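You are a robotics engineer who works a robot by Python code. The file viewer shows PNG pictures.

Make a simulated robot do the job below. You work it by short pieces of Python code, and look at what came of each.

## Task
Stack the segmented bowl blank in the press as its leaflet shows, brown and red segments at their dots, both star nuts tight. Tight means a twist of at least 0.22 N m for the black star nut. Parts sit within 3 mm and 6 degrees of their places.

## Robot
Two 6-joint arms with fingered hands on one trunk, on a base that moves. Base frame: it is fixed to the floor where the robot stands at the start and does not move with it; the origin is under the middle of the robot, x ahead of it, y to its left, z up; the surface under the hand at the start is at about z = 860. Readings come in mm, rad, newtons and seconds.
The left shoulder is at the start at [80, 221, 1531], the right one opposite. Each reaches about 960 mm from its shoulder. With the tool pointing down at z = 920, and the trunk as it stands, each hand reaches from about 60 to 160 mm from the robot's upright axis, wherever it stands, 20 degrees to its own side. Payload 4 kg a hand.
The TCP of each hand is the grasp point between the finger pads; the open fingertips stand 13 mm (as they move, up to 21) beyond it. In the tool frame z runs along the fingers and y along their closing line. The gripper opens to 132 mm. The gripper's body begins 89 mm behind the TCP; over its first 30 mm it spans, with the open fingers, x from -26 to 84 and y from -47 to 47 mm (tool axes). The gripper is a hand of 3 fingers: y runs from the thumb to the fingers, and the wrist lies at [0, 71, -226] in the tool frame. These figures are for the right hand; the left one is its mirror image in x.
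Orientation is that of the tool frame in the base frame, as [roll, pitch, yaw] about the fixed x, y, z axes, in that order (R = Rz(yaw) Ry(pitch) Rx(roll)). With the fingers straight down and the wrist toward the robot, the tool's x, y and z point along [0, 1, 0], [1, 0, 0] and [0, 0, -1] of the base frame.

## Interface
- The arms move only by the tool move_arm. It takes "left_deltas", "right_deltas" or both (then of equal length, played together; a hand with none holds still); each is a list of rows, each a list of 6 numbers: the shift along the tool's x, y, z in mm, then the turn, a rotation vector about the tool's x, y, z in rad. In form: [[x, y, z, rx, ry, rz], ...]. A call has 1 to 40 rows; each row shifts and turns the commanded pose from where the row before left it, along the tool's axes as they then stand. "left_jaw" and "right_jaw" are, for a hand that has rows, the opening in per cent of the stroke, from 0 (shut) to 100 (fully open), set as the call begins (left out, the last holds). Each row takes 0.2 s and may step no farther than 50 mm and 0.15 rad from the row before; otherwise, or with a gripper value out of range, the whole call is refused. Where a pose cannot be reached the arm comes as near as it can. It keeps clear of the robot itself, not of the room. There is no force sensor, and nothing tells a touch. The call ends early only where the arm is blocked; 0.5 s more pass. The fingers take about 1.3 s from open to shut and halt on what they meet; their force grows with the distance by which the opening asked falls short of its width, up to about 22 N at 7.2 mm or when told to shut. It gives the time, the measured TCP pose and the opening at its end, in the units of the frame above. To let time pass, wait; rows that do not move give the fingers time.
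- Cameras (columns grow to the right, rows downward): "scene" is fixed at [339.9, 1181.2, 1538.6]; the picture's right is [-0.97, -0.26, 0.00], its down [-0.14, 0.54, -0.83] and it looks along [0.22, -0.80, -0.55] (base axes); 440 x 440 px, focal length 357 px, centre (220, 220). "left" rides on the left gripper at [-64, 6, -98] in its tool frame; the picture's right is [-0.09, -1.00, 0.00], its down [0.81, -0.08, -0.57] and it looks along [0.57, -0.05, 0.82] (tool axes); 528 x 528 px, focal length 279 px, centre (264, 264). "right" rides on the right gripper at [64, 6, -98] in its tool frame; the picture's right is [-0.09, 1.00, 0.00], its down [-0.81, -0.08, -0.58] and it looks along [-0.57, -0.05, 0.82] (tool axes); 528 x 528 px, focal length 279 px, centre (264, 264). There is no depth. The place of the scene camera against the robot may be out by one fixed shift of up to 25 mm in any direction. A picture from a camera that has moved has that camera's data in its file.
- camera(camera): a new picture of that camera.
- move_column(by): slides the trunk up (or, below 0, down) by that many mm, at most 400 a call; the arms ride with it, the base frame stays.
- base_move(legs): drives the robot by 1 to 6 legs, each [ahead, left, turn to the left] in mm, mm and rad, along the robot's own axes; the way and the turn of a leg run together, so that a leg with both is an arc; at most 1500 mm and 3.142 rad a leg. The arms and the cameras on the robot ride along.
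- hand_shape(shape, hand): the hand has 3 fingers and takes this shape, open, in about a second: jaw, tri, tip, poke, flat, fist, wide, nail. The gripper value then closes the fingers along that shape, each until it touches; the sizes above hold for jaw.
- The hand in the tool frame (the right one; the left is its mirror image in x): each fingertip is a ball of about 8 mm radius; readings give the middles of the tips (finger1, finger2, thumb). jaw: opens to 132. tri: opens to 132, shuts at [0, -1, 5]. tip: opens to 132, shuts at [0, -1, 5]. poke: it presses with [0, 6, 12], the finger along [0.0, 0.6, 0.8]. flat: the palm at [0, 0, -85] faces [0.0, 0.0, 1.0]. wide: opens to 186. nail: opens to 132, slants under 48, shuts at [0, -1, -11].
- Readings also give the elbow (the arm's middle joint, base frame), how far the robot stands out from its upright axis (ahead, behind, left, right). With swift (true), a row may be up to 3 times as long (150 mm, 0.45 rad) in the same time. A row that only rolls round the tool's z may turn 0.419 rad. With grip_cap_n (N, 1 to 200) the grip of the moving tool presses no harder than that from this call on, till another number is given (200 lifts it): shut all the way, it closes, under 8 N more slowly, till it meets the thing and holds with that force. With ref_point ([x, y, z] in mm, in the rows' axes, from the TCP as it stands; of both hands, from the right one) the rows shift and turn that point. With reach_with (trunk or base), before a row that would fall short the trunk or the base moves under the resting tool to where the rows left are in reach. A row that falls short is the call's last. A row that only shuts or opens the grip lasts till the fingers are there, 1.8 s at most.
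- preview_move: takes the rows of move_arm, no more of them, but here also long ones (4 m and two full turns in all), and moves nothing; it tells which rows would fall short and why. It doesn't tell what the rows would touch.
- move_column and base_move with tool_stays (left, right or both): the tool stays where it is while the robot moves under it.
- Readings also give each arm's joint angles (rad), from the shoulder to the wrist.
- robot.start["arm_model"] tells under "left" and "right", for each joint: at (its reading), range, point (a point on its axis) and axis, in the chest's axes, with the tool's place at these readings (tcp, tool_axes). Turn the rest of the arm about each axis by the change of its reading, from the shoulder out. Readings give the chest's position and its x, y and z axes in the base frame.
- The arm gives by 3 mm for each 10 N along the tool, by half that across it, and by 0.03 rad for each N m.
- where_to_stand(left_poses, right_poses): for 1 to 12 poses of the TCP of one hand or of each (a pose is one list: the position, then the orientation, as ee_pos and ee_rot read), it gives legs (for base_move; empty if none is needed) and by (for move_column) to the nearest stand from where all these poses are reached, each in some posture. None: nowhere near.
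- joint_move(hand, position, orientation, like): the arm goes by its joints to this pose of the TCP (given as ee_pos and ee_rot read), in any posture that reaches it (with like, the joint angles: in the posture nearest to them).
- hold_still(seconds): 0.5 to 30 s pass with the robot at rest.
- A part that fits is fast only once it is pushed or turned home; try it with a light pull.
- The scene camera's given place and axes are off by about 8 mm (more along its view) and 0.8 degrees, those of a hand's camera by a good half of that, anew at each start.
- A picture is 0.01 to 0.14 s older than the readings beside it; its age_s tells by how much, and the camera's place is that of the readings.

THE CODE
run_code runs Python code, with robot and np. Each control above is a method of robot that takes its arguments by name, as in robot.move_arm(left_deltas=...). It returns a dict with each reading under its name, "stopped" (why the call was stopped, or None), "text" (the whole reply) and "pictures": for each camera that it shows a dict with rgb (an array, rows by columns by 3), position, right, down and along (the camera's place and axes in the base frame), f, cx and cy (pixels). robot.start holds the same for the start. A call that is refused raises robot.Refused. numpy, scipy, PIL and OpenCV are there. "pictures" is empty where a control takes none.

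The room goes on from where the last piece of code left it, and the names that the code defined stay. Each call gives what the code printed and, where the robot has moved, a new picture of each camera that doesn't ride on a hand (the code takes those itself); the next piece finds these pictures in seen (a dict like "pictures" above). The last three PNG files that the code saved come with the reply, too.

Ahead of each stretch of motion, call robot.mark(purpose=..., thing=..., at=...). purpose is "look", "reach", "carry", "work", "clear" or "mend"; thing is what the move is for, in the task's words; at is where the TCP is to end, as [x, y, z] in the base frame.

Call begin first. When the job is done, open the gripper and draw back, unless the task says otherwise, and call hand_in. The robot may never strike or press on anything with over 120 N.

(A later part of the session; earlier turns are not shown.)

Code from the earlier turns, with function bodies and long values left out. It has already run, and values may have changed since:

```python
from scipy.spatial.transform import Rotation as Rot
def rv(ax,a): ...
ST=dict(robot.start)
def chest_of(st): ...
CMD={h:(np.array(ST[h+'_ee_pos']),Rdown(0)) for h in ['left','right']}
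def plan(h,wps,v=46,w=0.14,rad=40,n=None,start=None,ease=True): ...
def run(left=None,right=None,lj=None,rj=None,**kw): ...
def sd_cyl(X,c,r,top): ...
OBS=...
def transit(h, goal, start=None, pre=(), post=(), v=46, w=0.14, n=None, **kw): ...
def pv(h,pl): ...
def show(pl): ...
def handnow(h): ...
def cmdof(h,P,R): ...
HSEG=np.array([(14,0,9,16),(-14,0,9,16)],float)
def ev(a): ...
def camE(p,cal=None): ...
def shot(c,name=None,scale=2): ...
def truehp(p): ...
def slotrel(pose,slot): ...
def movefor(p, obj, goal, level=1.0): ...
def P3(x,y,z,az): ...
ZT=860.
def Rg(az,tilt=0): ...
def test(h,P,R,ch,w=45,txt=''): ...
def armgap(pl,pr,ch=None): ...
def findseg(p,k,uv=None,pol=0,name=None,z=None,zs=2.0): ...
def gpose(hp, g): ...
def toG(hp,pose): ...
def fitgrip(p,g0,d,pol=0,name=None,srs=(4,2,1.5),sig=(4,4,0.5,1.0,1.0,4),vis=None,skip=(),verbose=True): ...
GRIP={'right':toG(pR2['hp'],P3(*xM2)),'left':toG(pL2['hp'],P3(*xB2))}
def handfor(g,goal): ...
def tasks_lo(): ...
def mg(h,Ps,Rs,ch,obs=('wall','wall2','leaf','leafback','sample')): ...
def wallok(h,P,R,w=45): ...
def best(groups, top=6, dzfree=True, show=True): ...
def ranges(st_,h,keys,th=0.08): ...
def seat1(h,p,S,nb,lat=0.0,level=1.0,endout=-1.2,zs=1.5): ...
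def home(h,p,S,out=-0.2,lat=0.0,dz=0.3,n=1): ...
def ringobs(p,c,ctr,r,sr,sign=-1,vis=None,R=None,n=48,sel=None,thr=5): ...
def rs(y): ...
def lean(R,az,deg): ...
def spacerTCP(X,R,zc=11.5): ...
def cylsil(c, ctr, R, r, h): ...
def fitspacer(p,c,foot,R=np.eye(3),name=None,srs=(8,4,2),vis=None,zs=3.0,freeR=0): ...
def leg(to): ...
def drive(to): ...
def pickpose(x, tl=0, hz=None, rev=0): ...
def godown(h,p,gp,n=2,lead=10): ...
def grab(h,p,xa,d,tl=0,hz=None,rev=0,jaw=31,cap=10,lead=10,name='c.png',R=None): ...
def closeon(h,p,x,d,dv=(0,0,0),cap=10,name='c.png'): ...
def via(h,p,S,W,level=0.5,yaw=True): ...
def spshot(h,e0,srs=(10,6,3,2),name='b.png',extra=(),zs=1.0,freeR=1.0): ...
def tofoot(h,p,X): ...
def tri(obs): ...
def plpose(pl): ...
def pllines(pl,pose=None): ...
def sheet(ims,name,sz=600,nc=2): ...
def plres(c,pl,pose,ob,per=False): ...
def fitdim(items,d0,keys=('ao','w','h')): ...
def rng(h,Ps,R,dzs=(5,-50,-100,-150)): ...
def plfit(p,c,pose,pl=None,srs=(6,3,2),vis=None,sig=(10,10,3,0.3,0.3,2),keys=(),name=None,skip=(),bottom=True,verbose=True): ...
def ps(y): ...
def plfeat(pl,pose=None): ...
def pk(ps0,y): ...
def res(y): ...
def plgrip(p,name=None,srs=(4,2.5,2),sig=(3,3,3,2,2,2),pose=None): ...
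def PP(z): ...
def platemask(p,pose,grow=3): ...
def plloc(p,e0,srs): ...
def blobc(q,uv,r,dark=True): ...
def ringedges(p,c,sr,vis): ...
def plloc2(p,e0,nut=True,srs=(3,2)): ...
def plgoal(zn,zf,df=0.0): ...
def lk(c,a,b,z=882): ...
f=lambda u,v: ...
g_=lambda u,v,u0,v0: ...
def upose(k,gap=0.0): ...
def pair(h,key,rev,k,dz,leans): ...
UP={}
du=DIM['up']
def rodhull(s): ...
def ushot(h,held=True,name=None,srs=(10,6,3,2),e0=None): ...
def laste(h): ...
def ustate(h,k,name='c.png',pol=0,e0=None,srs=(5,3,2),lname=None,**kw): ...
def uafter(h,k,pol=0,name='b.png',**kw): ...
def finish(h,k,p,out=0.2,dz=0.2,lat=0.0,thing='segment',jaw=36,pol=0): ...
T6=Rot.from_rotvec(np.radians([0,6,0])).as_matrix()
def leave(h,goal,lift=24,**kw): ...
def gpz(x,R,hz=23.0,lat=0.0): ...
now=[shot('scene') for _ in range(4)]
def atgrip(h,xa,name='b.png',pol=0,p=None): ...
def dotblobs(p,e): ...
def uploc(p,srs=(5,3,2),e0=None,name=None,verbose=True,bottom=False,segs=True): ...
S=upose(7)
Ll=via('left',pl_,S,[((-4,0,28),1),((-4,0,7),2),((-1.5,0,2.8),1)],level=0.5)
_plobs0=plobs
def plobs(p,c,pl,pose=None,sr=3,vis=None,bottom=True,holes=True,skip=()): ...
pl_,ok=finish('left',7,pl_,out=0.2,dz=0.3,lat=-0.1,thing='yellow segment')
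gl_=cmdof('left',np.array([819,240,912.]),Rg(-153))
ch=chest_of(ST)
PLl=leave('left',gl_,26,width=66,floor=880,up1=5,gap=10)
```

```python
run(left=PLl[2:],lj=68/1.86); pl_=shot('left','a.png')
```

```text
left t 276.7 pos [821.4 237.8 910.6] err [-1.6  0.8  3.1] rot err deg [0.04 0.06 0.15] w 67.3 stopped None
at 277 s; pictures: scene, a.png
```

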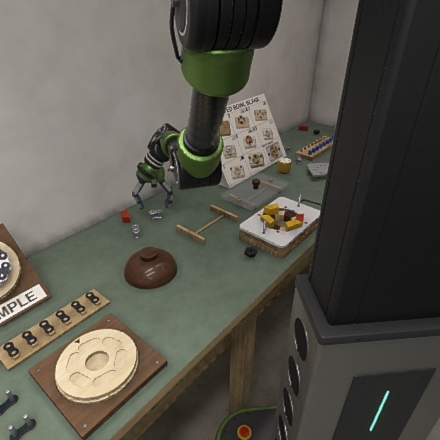

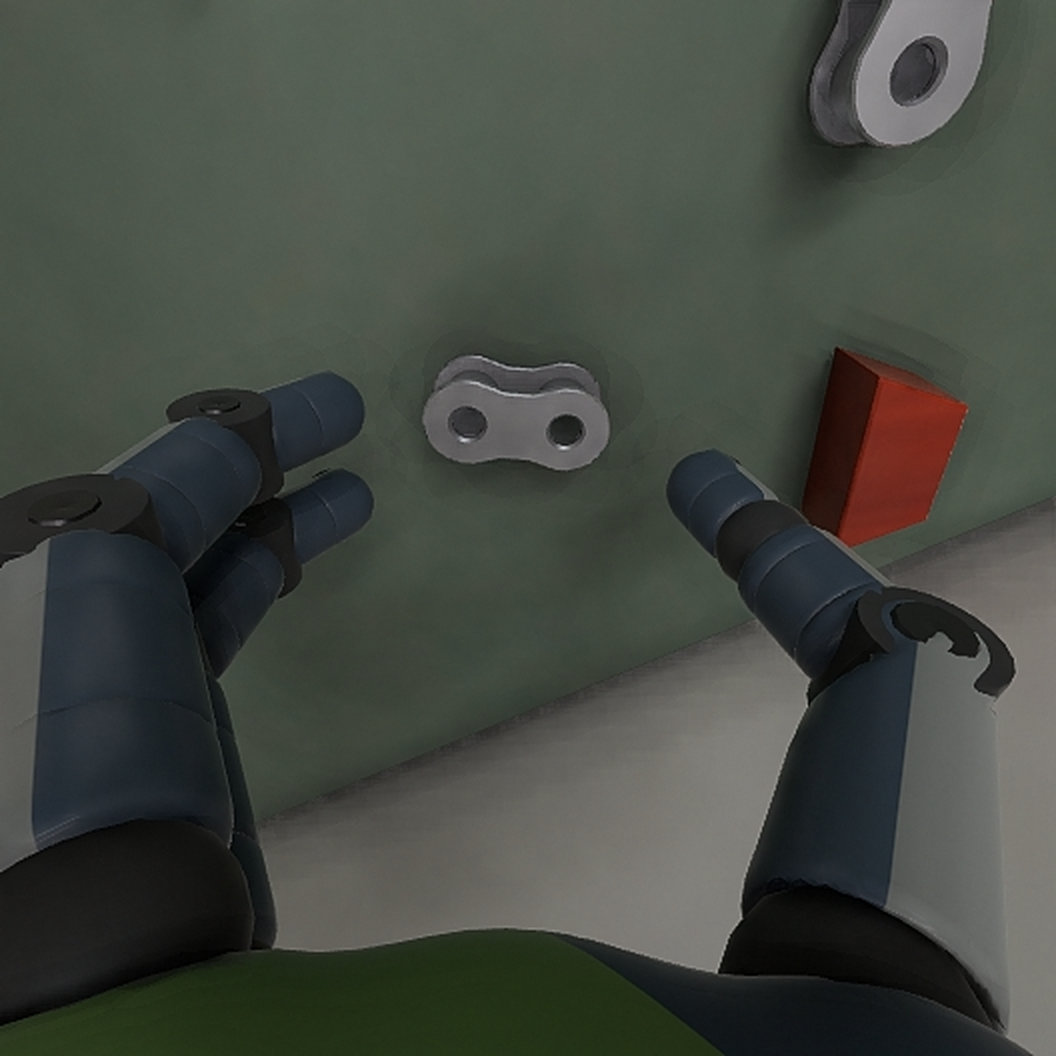

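```python
c=camE(pl_); LK,la=lk(c,(467/2,423/2),(566/2,430/2),883)
xR3=findseg(pl_,'R3',uv=(445,222),name='b.png')
q=now[0]; print('scene then'); a_,b_=lk(q,(125+470/14,200+200/14),(125+570/14,200+213/14),883); print('scene now'); c_,d_=lk(q,(125+377/14,200+164/14),(125+482/14,200+155/14),883)
print('shift back',(a_-c_).round(1),b_-d_)
```

```text
[818.7 242.6 883. ] az 27.8 pitch 25.3
seg [ 910.36  286.77  861.58 -141.89] {'i45': (0.29, 41), '56': (0.15, 21), '67': (-0.02, 28), 'i47': (-0.08, 20), '01': (-0.05, 38), 'v1': (-0.11, 7), '03': (0.02, 18), 'v3': (-0.27, 14)}
scene then
[794.1 252.3 883. ] az -177.9 pitch 25.7
scene now
[823.8 238.3 883. ] az -155.5 pitch 25.5
shift back [-29.7  14.    0. ] -22.39394349697679
at 277 s; pictures: b.png
```

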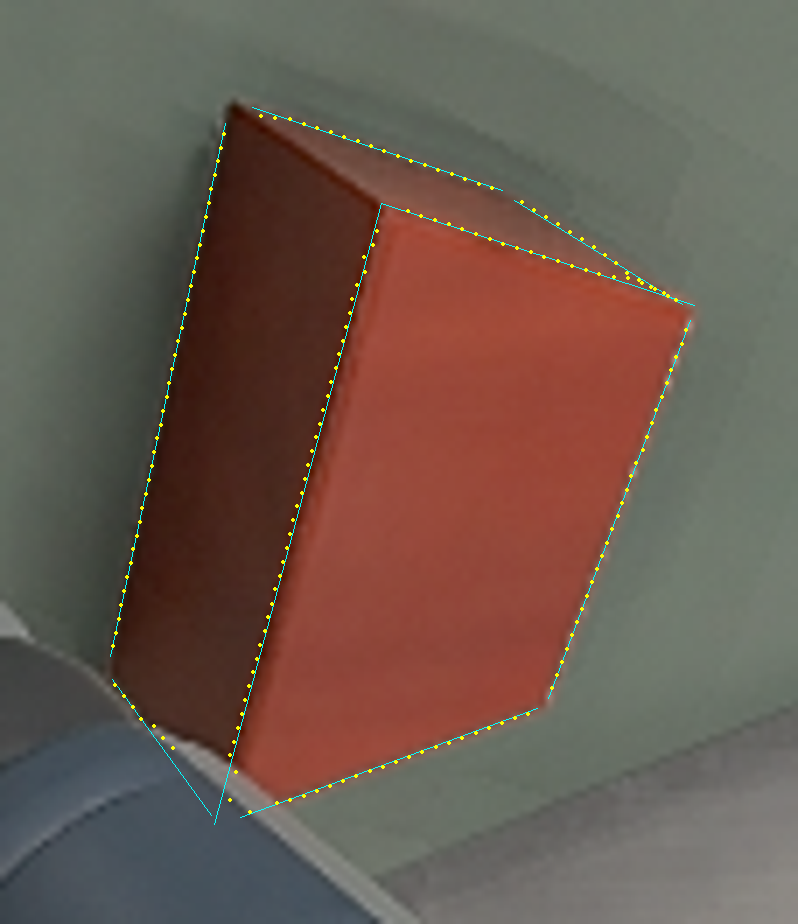

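```python
gp=(np.r_[LK[:2],879.3]+ev(la)*2.0,Rg(la+180))
run(left=godown('left',pl_,gp,n=3)); pl_=shot('left','a.png'); print(pl_['hp'][0])
```

```text
left t 278.0 pos [821.5 242.5 875.4] err [-0.9  1.4 -0.6] rot err deg [ 0.07 -0.06  0.12] w 67.3 stopped None
[822.495 242.072 875.695]
at 278 s; pictures: scene, a.png
```

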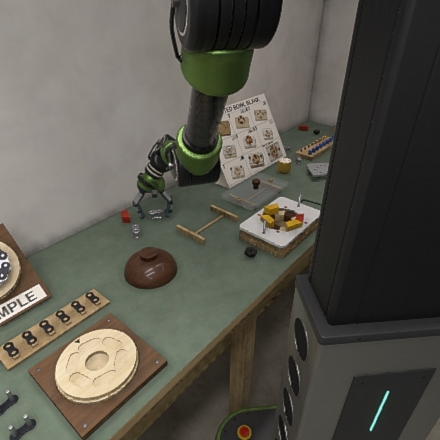

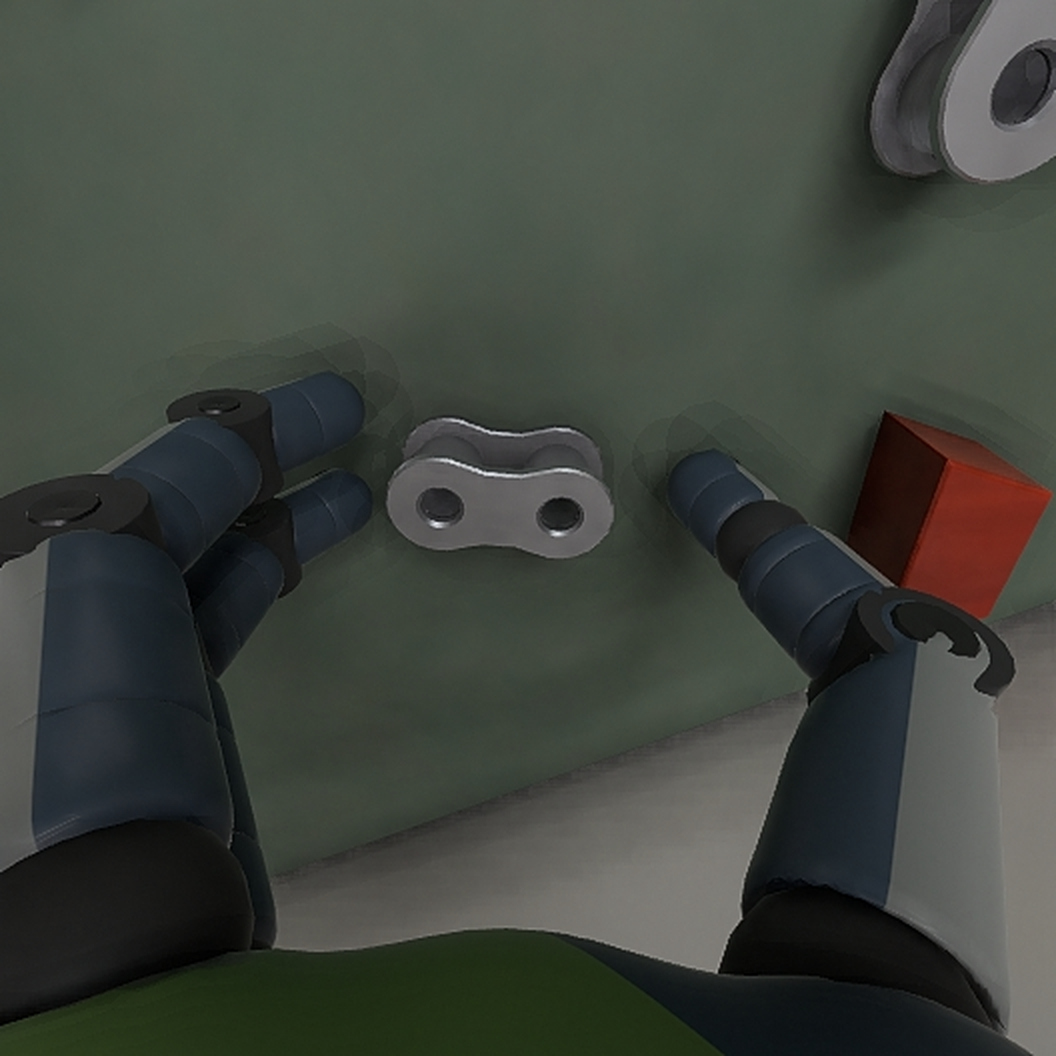

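```python
c=camE(pl_); LK,la=lk(c,(440/2,507/2),(561/2,515/2),883.3); d_=pl_['hp'][1].T@(LK-pl_['hp'][0]); print(d_.round(1))
if abs(d_[0])<2.5:
    run(left=[CMD['left']],lj=26/1.86,grip_cap_n=6); pl_=shot('left','a.png'); print(ST['left_fingertips'])
```

```text
[819.  241.6 883.3] az 28.0 pitch 24.9
[-1.2  3.3 -7.6]
left t 279.2 pos [821.4 242.6 875.3] err [-1.   1.5 -0.7] rot err deg [ 0.07 -0.06  0.12] w 33.2 stopped None
[[-11.2, 24.6, 5.4], [11.9, 25.6, 5.3], [-0.5, -24.3, 3.2]]
at 279 s; pictures: scene, a.png
```

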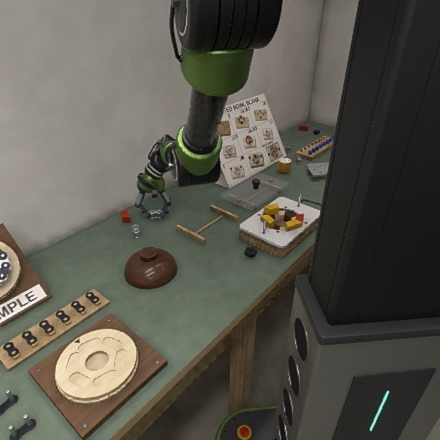

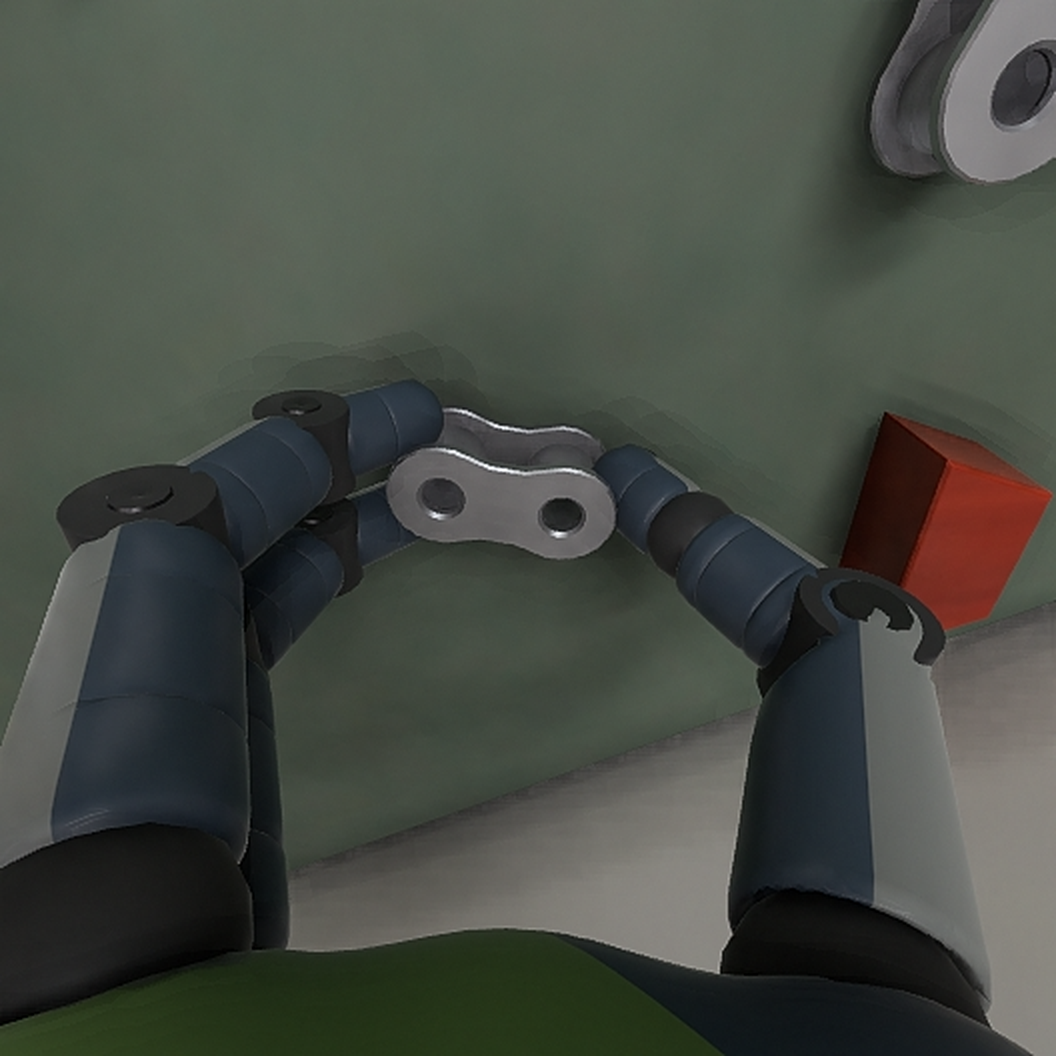

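```python
c=camE(pl_); LK2,la2=lk(c,(441/2,498/2),(563/2,516/2),883.3)
goal=(np.r_[LK[:2]+[-29.7,14.0],883.3],rv([0,0,1],np.radians(3.5))); G_=movefor(pl_,(LK2,rv([0,0,1],np.radians(la2))),goal)
c0=CMD['left']; L_=plan('left',[(c0[0]*0.8+G_[0]*0.2+[0,0,5],c0[1]@Rot.from_rotvec(0.2*Rot.from_matrix(c0[1].T@G_[1]).as_rotvec()).as_matrix()),(c0[0]*0.1+G_[0]*0.9+[0,0,5],c0[1]@Rot.from_rotvec(0.9*Rot.from_matrix(c0[1].T@G_[1]).as_rotvec()).as_matrix()),(G_[0]+[0,0,1.0],G_[1])],n=5)
show(L_); robot.mark(purpose='mend',thing='chain link',at=[float(v) for v in G_[0]])
run(left=L_); pl_=shot('left','a.png'); print(pl_['hp'][0])
```

```text
[818.7 242.8 883.3] az 22.5 pitch 25.3
[819. 243. 879.] az -155 tilt 0
[811. 246. 881.] az -160 tilt 0
[804. 248. 881.] az -164 tilt 0
[798. 250. 881.] az -169 tilt 0
[793. 253. 877.] az -171 tilt 0
left t 280.6 pos [791.8 256.3 879.2] err [-0.8  3.6  2.2] rot err deg [-0.24 -0.12  0.01] w 32.5 stopped None
[791.484 258.194 879.503]
at 281 s; pictures: scene, a.png
```

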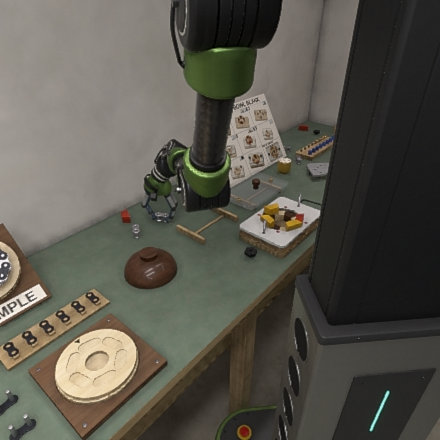

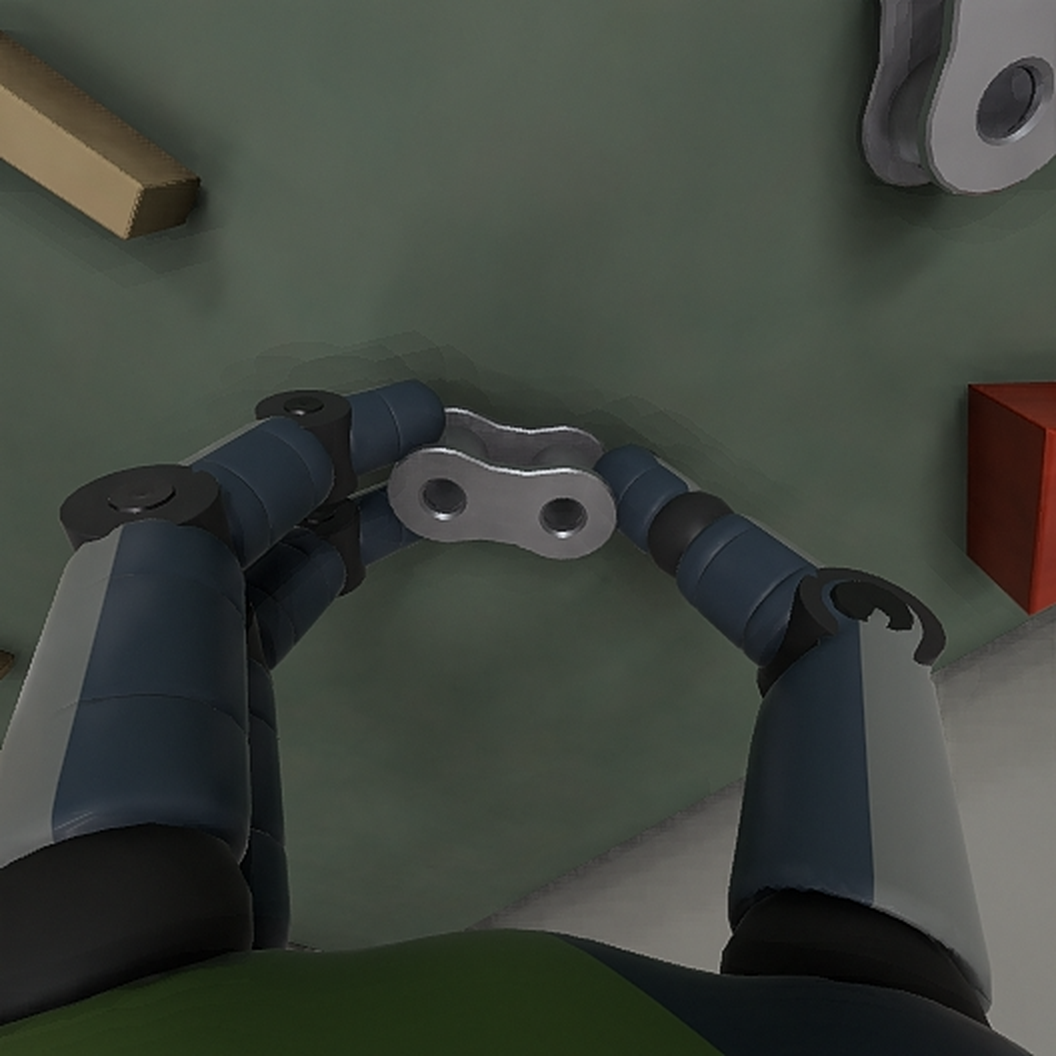

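```python
c0=CMD['left']; run(left=[(c0[0]+[0,0,-3.2],c0[1])]); print(handnow('left')[0])
run(left=[CMD['left']],lj=60/1.86,grip_cap_n=10); pl_=shot('left','a.png')
s=xR3; Rp=Rg(s[3])@T6; test('left',[s[0],s[1],884],Rp,chest_of(ST),41); print(wallok('left',[s[0],s[1],884],Rp,41))
```

```text
left t 281.4 pos [791.8 255.3 876.7] err [-0.8  2.6  2.9] rot err deg [-0.37 -0.02  0.01] w 32.2 stopped None
[792.615 256.484 875.608]
left t 282.7 pos [790.5 255.4 875.8] err [-2.1  2.7  2. ] rot err deg [-0.35 -0.14  0.01] w 59.1 stopped None
 left margin 0.56 q [ 0.38  0.52  0.    0.86 -0.72 -1.29 -1.44] self 294.0 {'wall': 22, 'link2': 21}
21.980217813937884
at 283 s; pictures: scene, a.png
```

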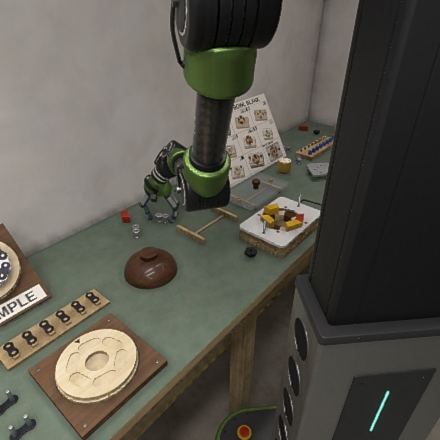

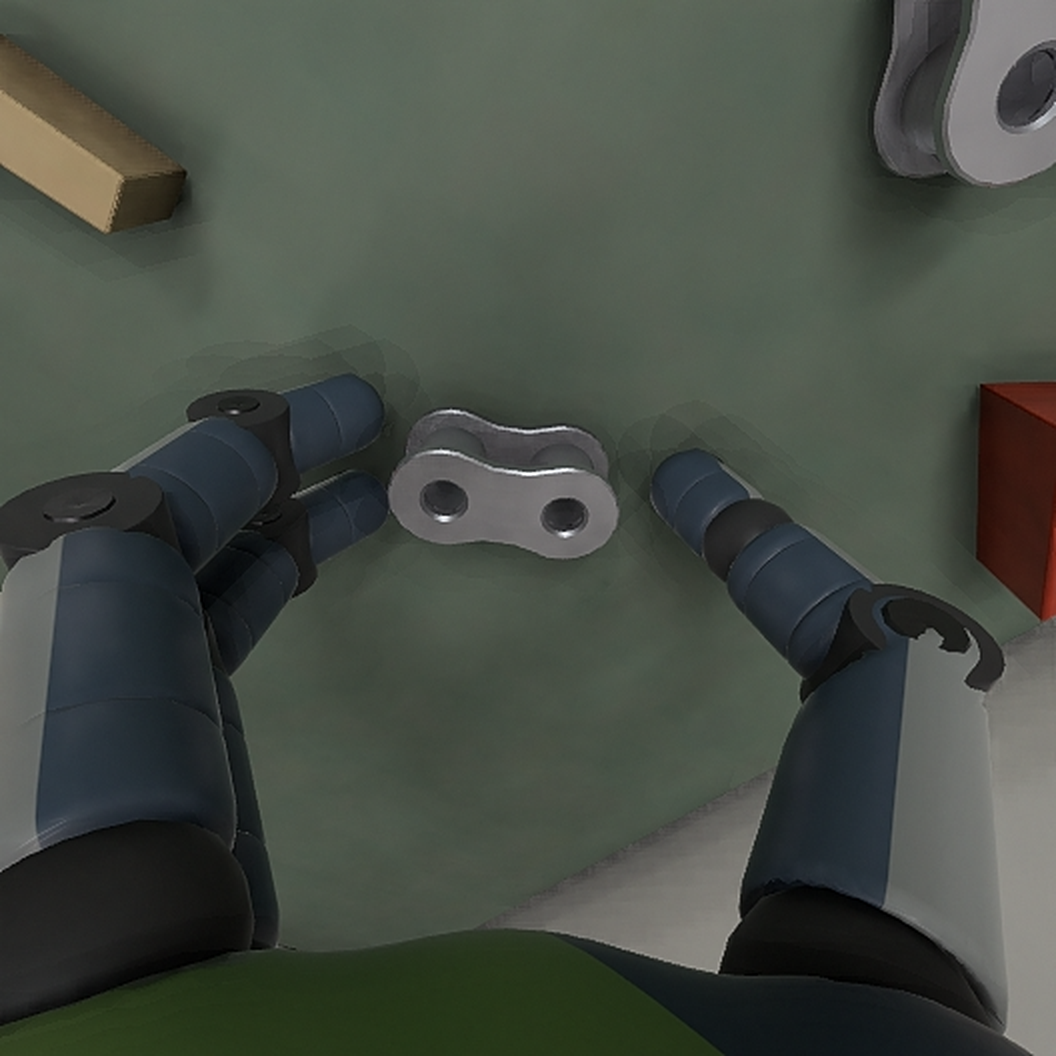

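```python
OBS['link2']=lambda X:sd_cyl(X,(789,256),26,885)
gl_=cmdof('left',np.array([s[0],s[1],ZT+23.5+28]),Rp)
PLl=leave('left',gl_,28,width=60,floor=885,gap=8); show(PLl)
if pv('left',PLl):
    robot.mark(purpose='reach',thing='red segment',at=[float(s[0]),float(s[1]),ZT+23.5])
    run(left=PLl); pl_=shot('left','a.png'); xR3=findseg(pl_,'R3',name='b.png')
```

```text
left clear {'wall': 17, 'link2': 7, 'floor': 4} margin 0.65 self 221.0 tilt 6.0 zmax 913.0 len 130.0 126.0
[793. 253. 902.] az -171 tilt 0
[808. 255. 912.] az -168 tilt 0
[839. 262. 913.] az -160 tilt 2
[870. 270. 910.] az -153 tilt 3
[900. 279. 908.] az -146 tilt 5
[914. 284. 907.] az -142 tilt 6
every row is in reach
left t 284.5 pos [912.1 285.6 908.2] err [-2.3  1.8  1.2] rot err deg [-0.09  0.19  0.01] w 59.2 stopped None
seg [ 910.16  285.53  860.74 -141.94] {'45': (-0.08, 43), '56': (0.14, 19), '67': (-0.18, 27), 'i47': (-0.45, 25), '03': (-0.02, 22), 'v0': (0.14, 8), 'v3': (-0.12, 9)}
at 285 s; pictures: scene, a.png, b.png
```

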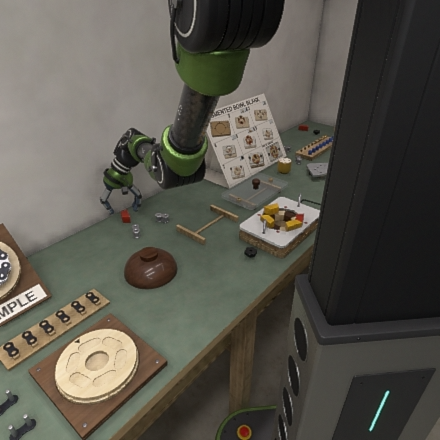

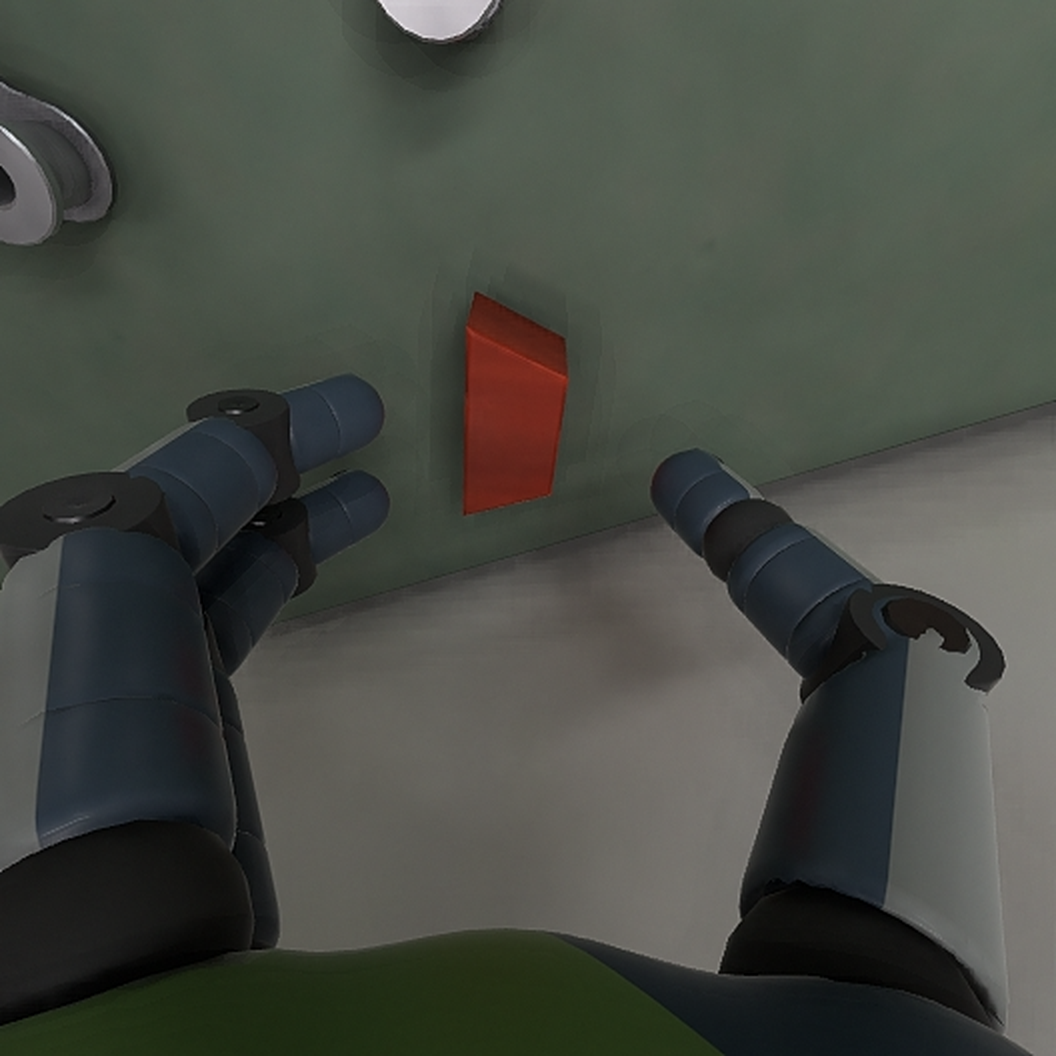

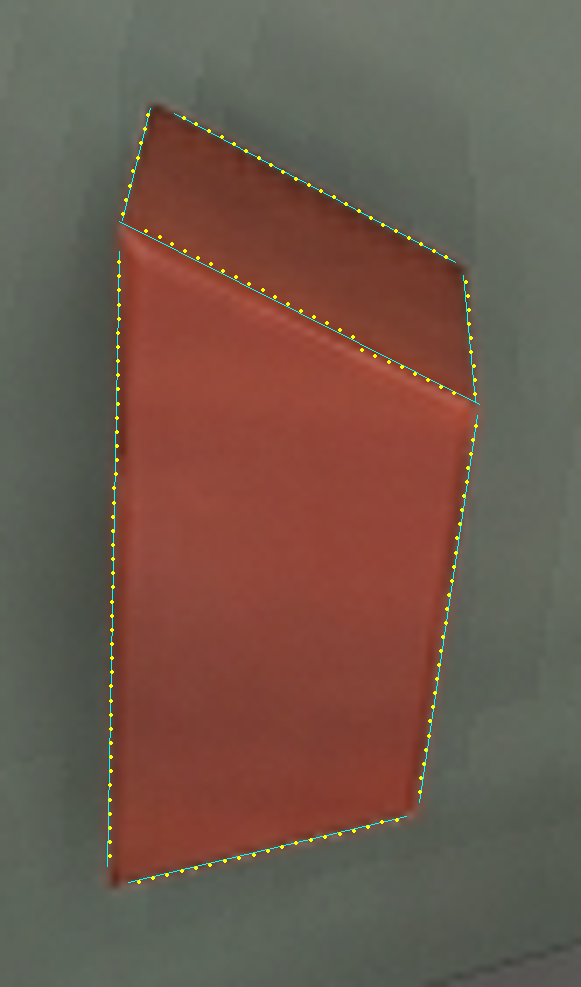

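```python
gp=gpz(xR3,Rg(xR3[3])@T6,24.0,0)
run(left=godown('left',pl_,gp,n=2,lead=8),lj=41/1.86)
pl_,x=atgrip('left',xR3)
g0=toG(pl_['hp'],P3(*x))
if abs(g0[0][0]+2)<3 and abs(g0[0][1])<4 and 21.5<g0[0][2]<25: pl_=closeon('left',pl_,x,du); print(ST['left_gripper_width'])
```

```text
left t 285.6 pos [911.  285.9 884.5] err [-1.2  2.3  0.8] rot err deg [-0.15  0.16  0.23] w 40.7 stopped None
seg [ 910.5   286.28  861.2  -141.74] {'45': (-0.06, 45), '56': (0.1, 22), '67': (-0.26, 28), 'i47': (0.31, 30), '03': (-0.01, 25), 'v0': (0.14, 11), 'v3': (-0.22, 12)}
tips in segment frame (out,lat,z) [[28.7, -10.4, 16.7], [26.9, 12.8, 18.1], [-30.7, 0.9, 19.2]] yaw -0.03 grip [-2.78  0.93 23.28]
left t 287.4 pos [911.4 286.2 884.9] err [-0.8  2.6  1.2] rot err deg [-0.32  0.19  0.22] w 20.2 stopped None
grip change [-0.53 -0.54  0.83 -0.3   0.71  1.68] {'45': (0.01, 45), '56': (0.17, 22), '67': (-0.22, 28), 'i47': (0.13, 28), '03': (-0.1, 25), 'v0': (-0.43, 11), 'v3': (-0.7, 12)}
[-3.32  0.19 22.38]
20.2
at 287 s; pictures: scene, b.png, c.png
```

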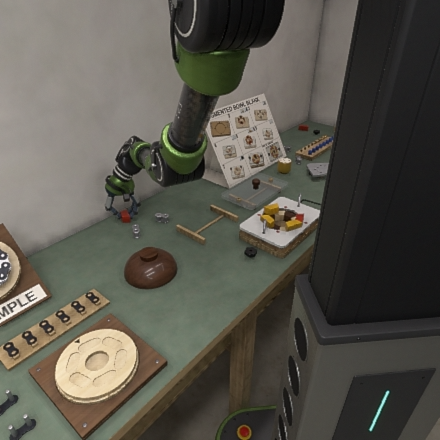

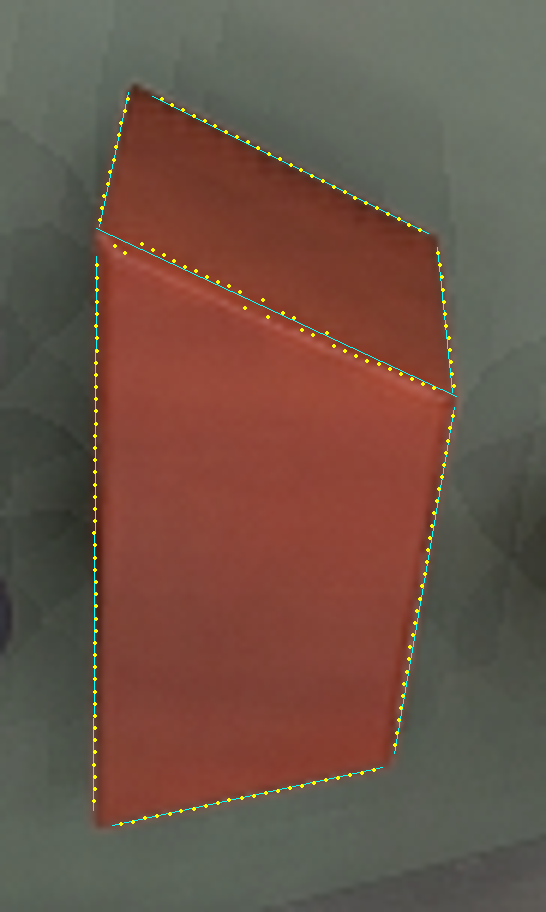

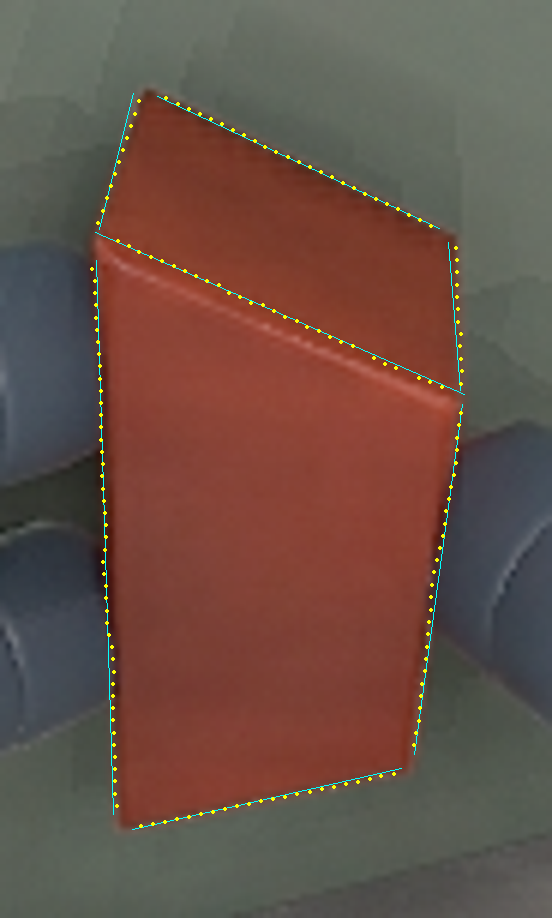

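```python
GRIP['left']=fitgrip(pl_,GRIP['left'],du,sig=(4,4,0.5,3,3,4))
U=upose(0); g=handfor(GRIP['left'],(U[0]+U[1]@[7,0,35],U[1])); gl_=cmdof('left',*g); c0=CMD['left']
PLl=transit('left',gl_,pre=[(c0[0]+[0,0,16],c0[1])],width=24,extra=HSEG,floor=868,up1=2,gap=11)
show(PLl)
if pv('left',PLl) and armgap(PLl,[CMD['right']]).min()>60:
    robot.mark(purpose='carry',thing='red segment',at=[float(x) for x in handfor(GRIP['left'],U)[0]])
    run(left=PLl)
    pl_=ushot('left',True,'a.png',e0=np.array([-1,2,-1,0,0,0.])); GRIP['left']=fitgrip(pl_,GRIP['left'],du,name='c.png',sig=(4,4,0.5,2,2,4))
    print(slotrel(gpose(truehp(pl_),GRIP['left']),upose(0)))
```

```text
grip change [-0.2   0.36  0.05 -1.47  1.99  0.33] {'45': (-0.12, 44), '56': (0.1, 22), '67': (-0.27, 28), 'i47': (0.2, 30), '03': (-0.06, 25), 'v0': (0.28, 12), 'v3': (-0.18, 12)}
left clear {'wall': 19, 'ring': 1, 'plate': 20, 'link2': 10, 'stand': 10, 'floor': 5} margin 0.08 self 199.0 tilt 21.0 zmax 967.0 len 511.0 466.0
[910. 281. 901.] az -141 tilt 6
[892. 266. 910.] az -134 tilt 8
[874. 251. 914.] az -127 tilt 11
[856. 237. 915.] az -120 tilt 13
[836. 223. 916.] az -112 tilt 15
[814. 211. 914.] az -105 tilt 17
[791. 200. 913.] az -97 tilt 18
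[767. 191. 912.] az -90 tilt 20
[741. 182. 912.] az -82 tilt 20
[715. 174. 914.] az -74 tilt 21
[688. 168. 916.] az -65 tilt 21
[659. 164. 918.] az -57 tilt 20
[629. 161. 921.] az -49 tilt 20
[598. 161. 925.] az -41 tilt 19
[567. 163. 933.] az -33 tilt 17
[537. 168. 943.] az -26 tilt 14
[507. 176. 955.] az -19 tilt 11
[481. 186. 965.] az -13 tilt 8
[462. 196. 963.] az -7 tilt 7
[457. 199. 953.] az -4 tilt 9
every row is in reach
left t 292.5 pos [455.6 201.  956.2] err [-1.2  1.6  3.5] rot err deg [-0.23  0.09  0.04] w 19.9 stopped None
locate 154 [-0.2   3.47 -1.11  0.18 -0.14  0.05] dots [3] [ 0.2 -1.3] {'t0': (0.01, 49), 't1': (-0.02, 28), 'ot5': (-0.02, 17), 'ot6': (0.05, 32), 'd3': (0.09, 17)}
grip change [-0.39  0.19 -0.35  0.51 -1.42 -0.1 ] {'45': (-0.16, 44), '56': (0.03, 22), '67': (-0.25, 28), 'i47': (0.1, 30), '03': (-0.06, 25), 'v0': (0.16, 12), 'v3': (0.17, 12)}
[10.56  3.35 32.81  0.49 -1.43  0.  ]
at 293 s; pictures: scene, a.png, c.png
```

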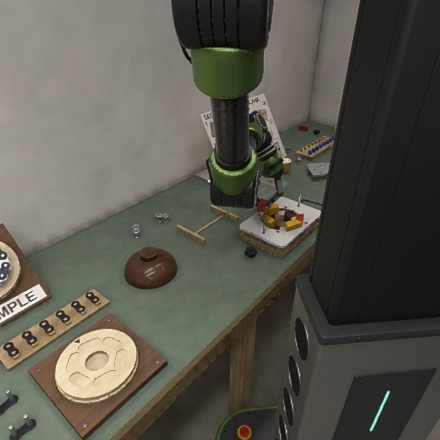

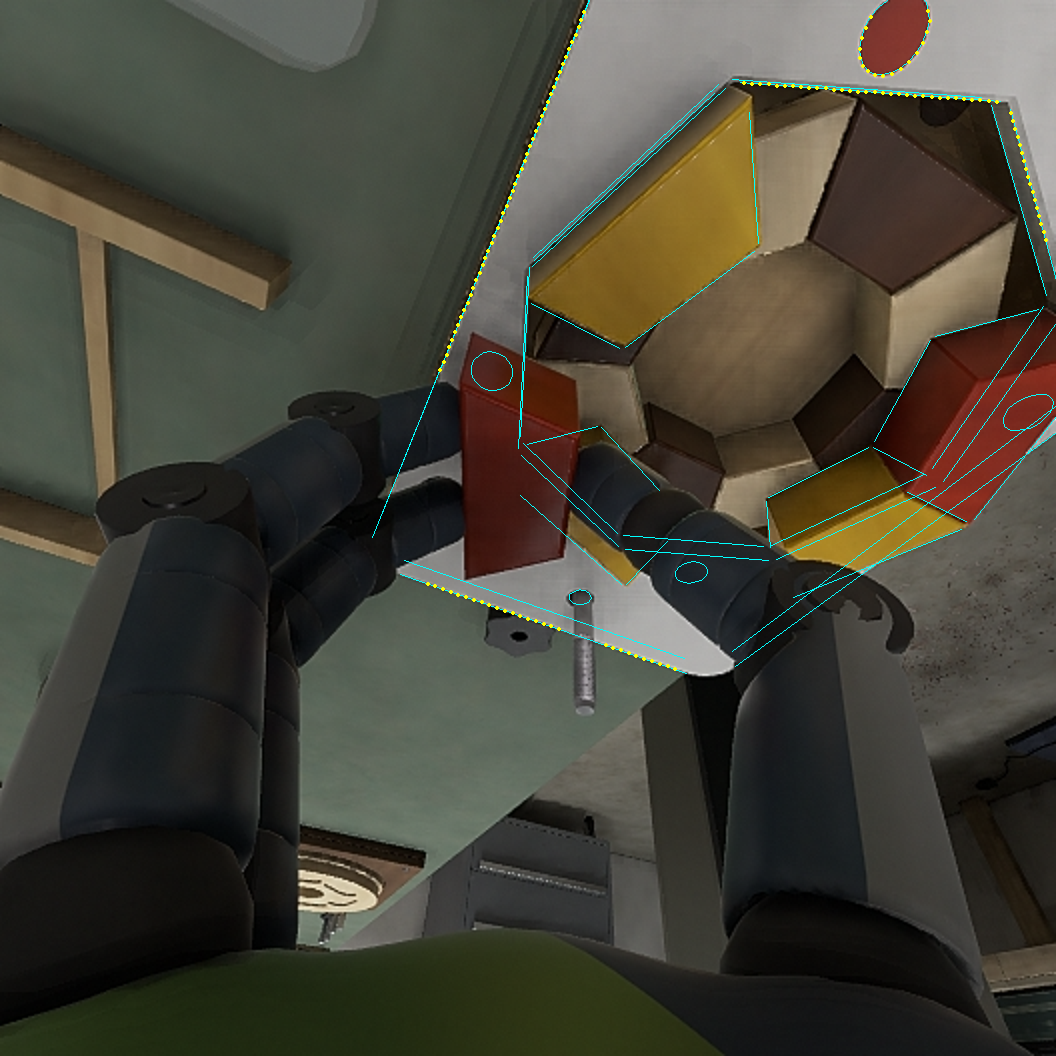

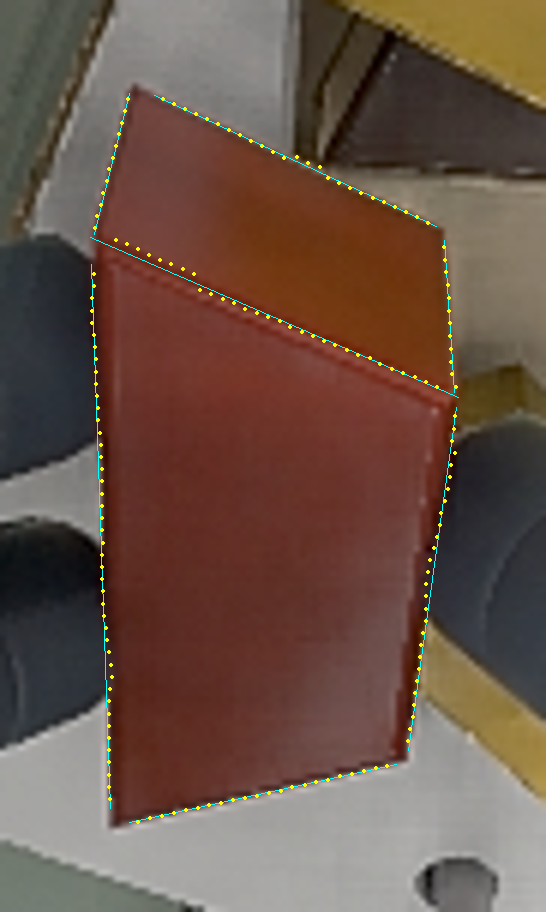

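```python
S=upose(0); Ll=via('left',pl_,S,[((9,0.5,28),1),((8,0.5,11.5),2)],level=0.8)
run(left=Ll); pl_=ustate('left',0,name='c.png',lname='a.png')
```

```text
left t 293.5 pos [455.8 199.  934.4] err [1.2 2.2 3. ] rot err deg [-0.04 -0.03  0.07] w 19.9 stopped None
locate 155 [-1.26  3.66 -1.86  0.15 -0.16  0.11] dots [3] [-0.  -0.5] {'t0': (0.0, 49), 't1': (-0.0, 31), 'ot6': (0.08, 36), 'd3': (0.01, 24)}
grip change [-0.06 -0.1   0.06 -0.04  0.14  0.14] {'45': (-0.12, 44), '56': (0.1, 22), '67': (-0.31, 28), 'i47': (0.14, 30), '03': (-0.07, 25), 'v0': (0.2, 12), 'v3': (-0.03, 12)}
  in slot 0 out,lat,z,tilts,yaw [ 8.94  0.6  11.5   0.26 -0.37  0.16]
at 294 s; pictures: scene, a.png, c.png
```

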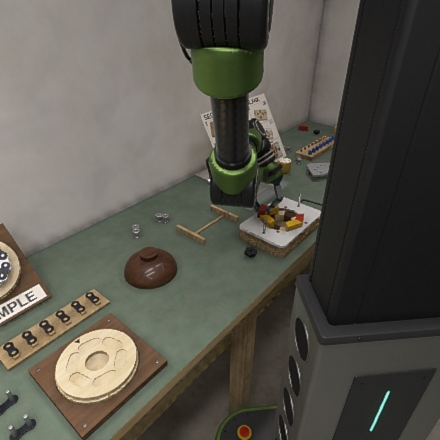

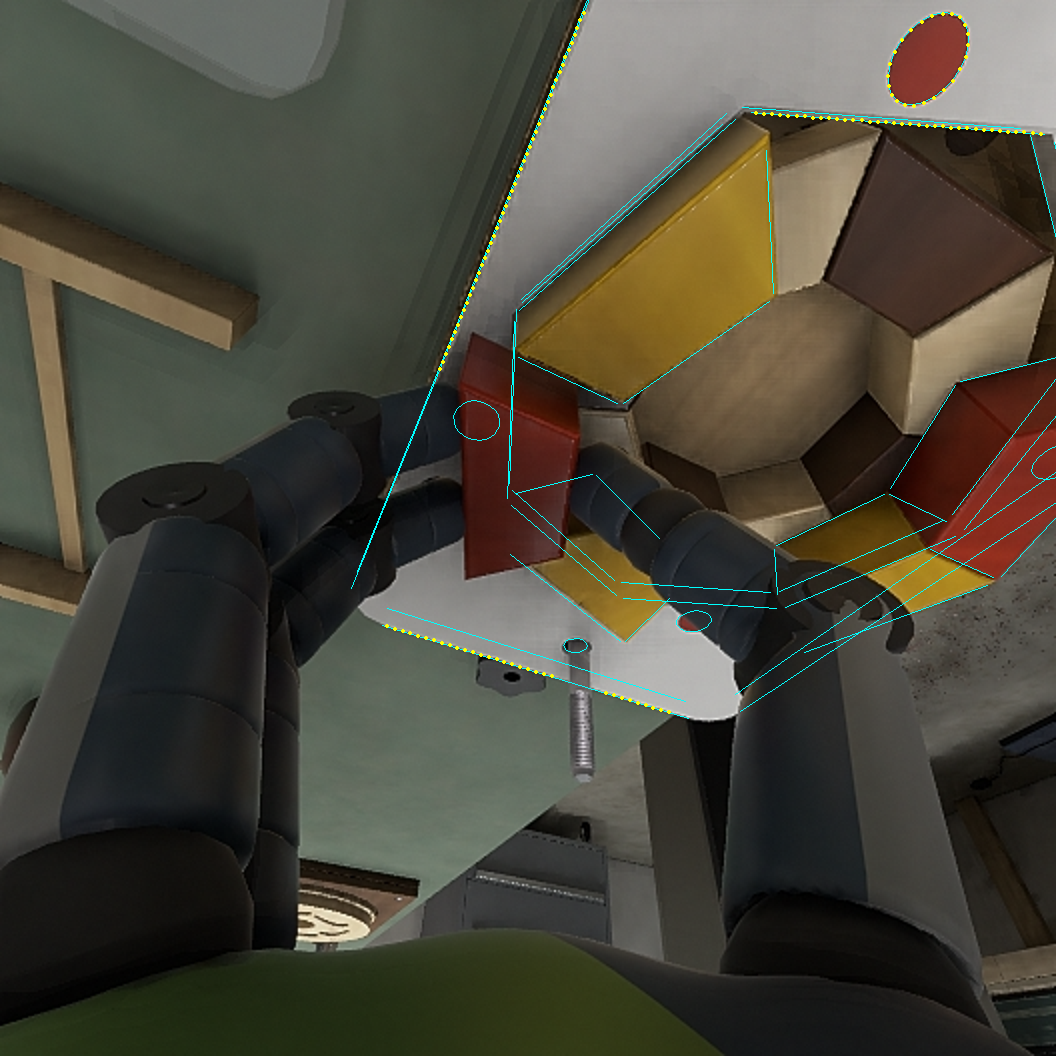

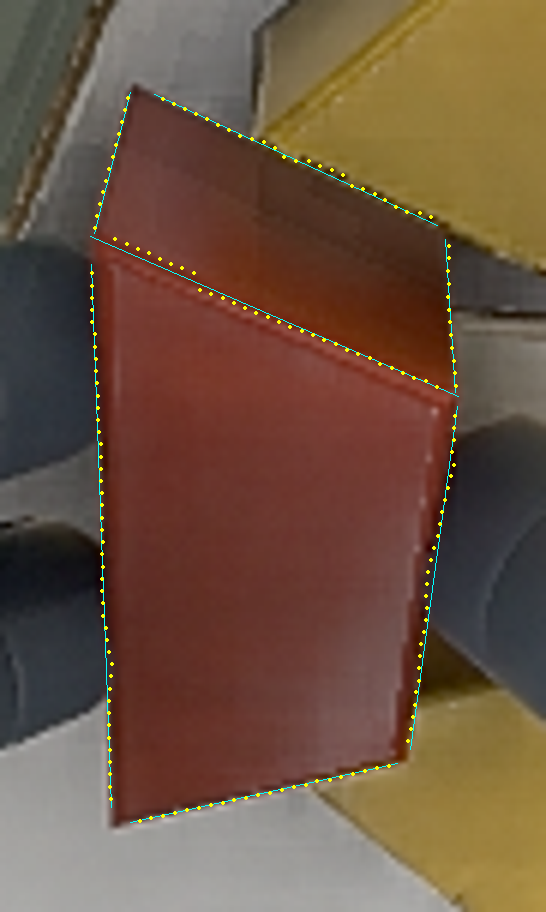

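```python
run(left=home('left',pl_,S,out=-0.6,lat=0.4,dz=9.3,n=2)); pl_=ustate('left',0,name='c.png')
```

```text
left t 294.3 pos [444.7 197.4 932.2] err [-0.4  0.5  3. ] rot err deg [-0.04 -0.03  0.07] w 19.9 stopped None
locate 156 [-0.05  4.25  0.01  0.06 -0.02 -0.  ] dots [1, 3] [-0.4 -0.1 -0.  -0.5] {'t0': (0.05, 48), 't1': (-0.01, 31), 'ot5': (-0.01, 19), 'ot6': (0.06, 37), 'd3': (0.04, 24)}
grip change [ 0.01  0.16 -0.1   0.21 -0.01 -0.1 ] {'45': (-0.09, 44), '56': (0.02, 22), '67': (-0.34, 28), 'i47': (-0.03, 30), '03': (-0.13, 4), 'v0': (0.41, 10), 'v3': (-0.14, 9)}
  in slot 0 out,lat,z,tilts,yaw [-0.89  0.07  8.99  0.32 -0.4   0.04]
at 294 s; pictures: scene, c.png
```

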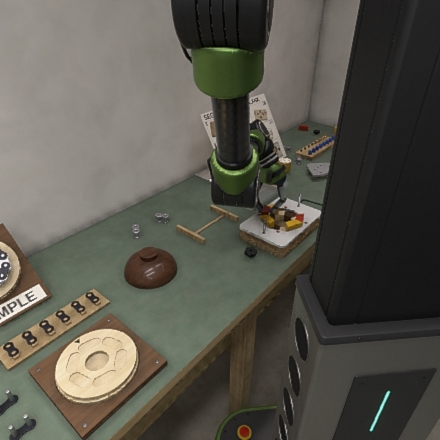

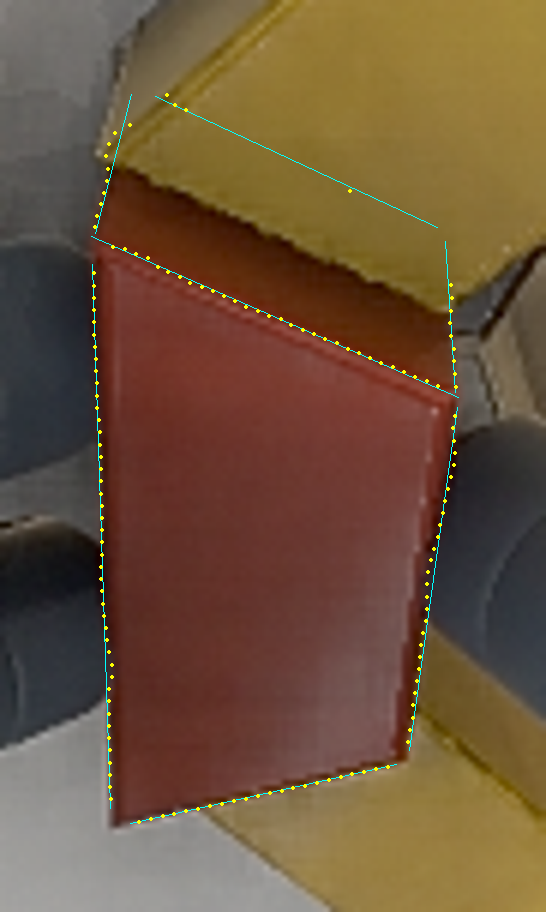

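```python
SK2=((0,3),('v',0),('v',3),(1,2),('v',1),('v',2))
run(left=home('left',pl_,S,out=-0.6,lat=0.3,dz=0.5,n=2)); pl_=ustate('left',0,name='c.png',lname='a.png',skip=SK2,sig=(4,4,0.5,0.5,0.5,4))
```

```text
left t 295.1 pos [445.2 198.3 925.2] err [-0.2  1.1  4.5] rot err deg [-0.04 -0.03  0.07] w 19.9 stopped None
locate 157 [ 1.24  2.87 -1.5   0.03 -0.16  0.09] dots [1, 3] [-0.6 -0.1 -0.1 -0.5] {'t0': (0.09, 49), 't1': (-0.0, 33), 'ot5': (-0.03, 6), 'ot6': (0.09, 39), 'd3': (0.04, 24)}
grip change [ 0.02 -0.06 -0.24  0.09 -0.08  0.05] {'45': (-0.08, 44), '56': (0.04, 20), '67': (-0.24, 28), 'i47': (-0.02, 27)}
  in slot 0 out,lat,z,tilts,yaw [-0.56 -0.09  0.8   0.35 -0.38  0.1 ]
at 295 s; pictures: scene, a.png, c.png
```

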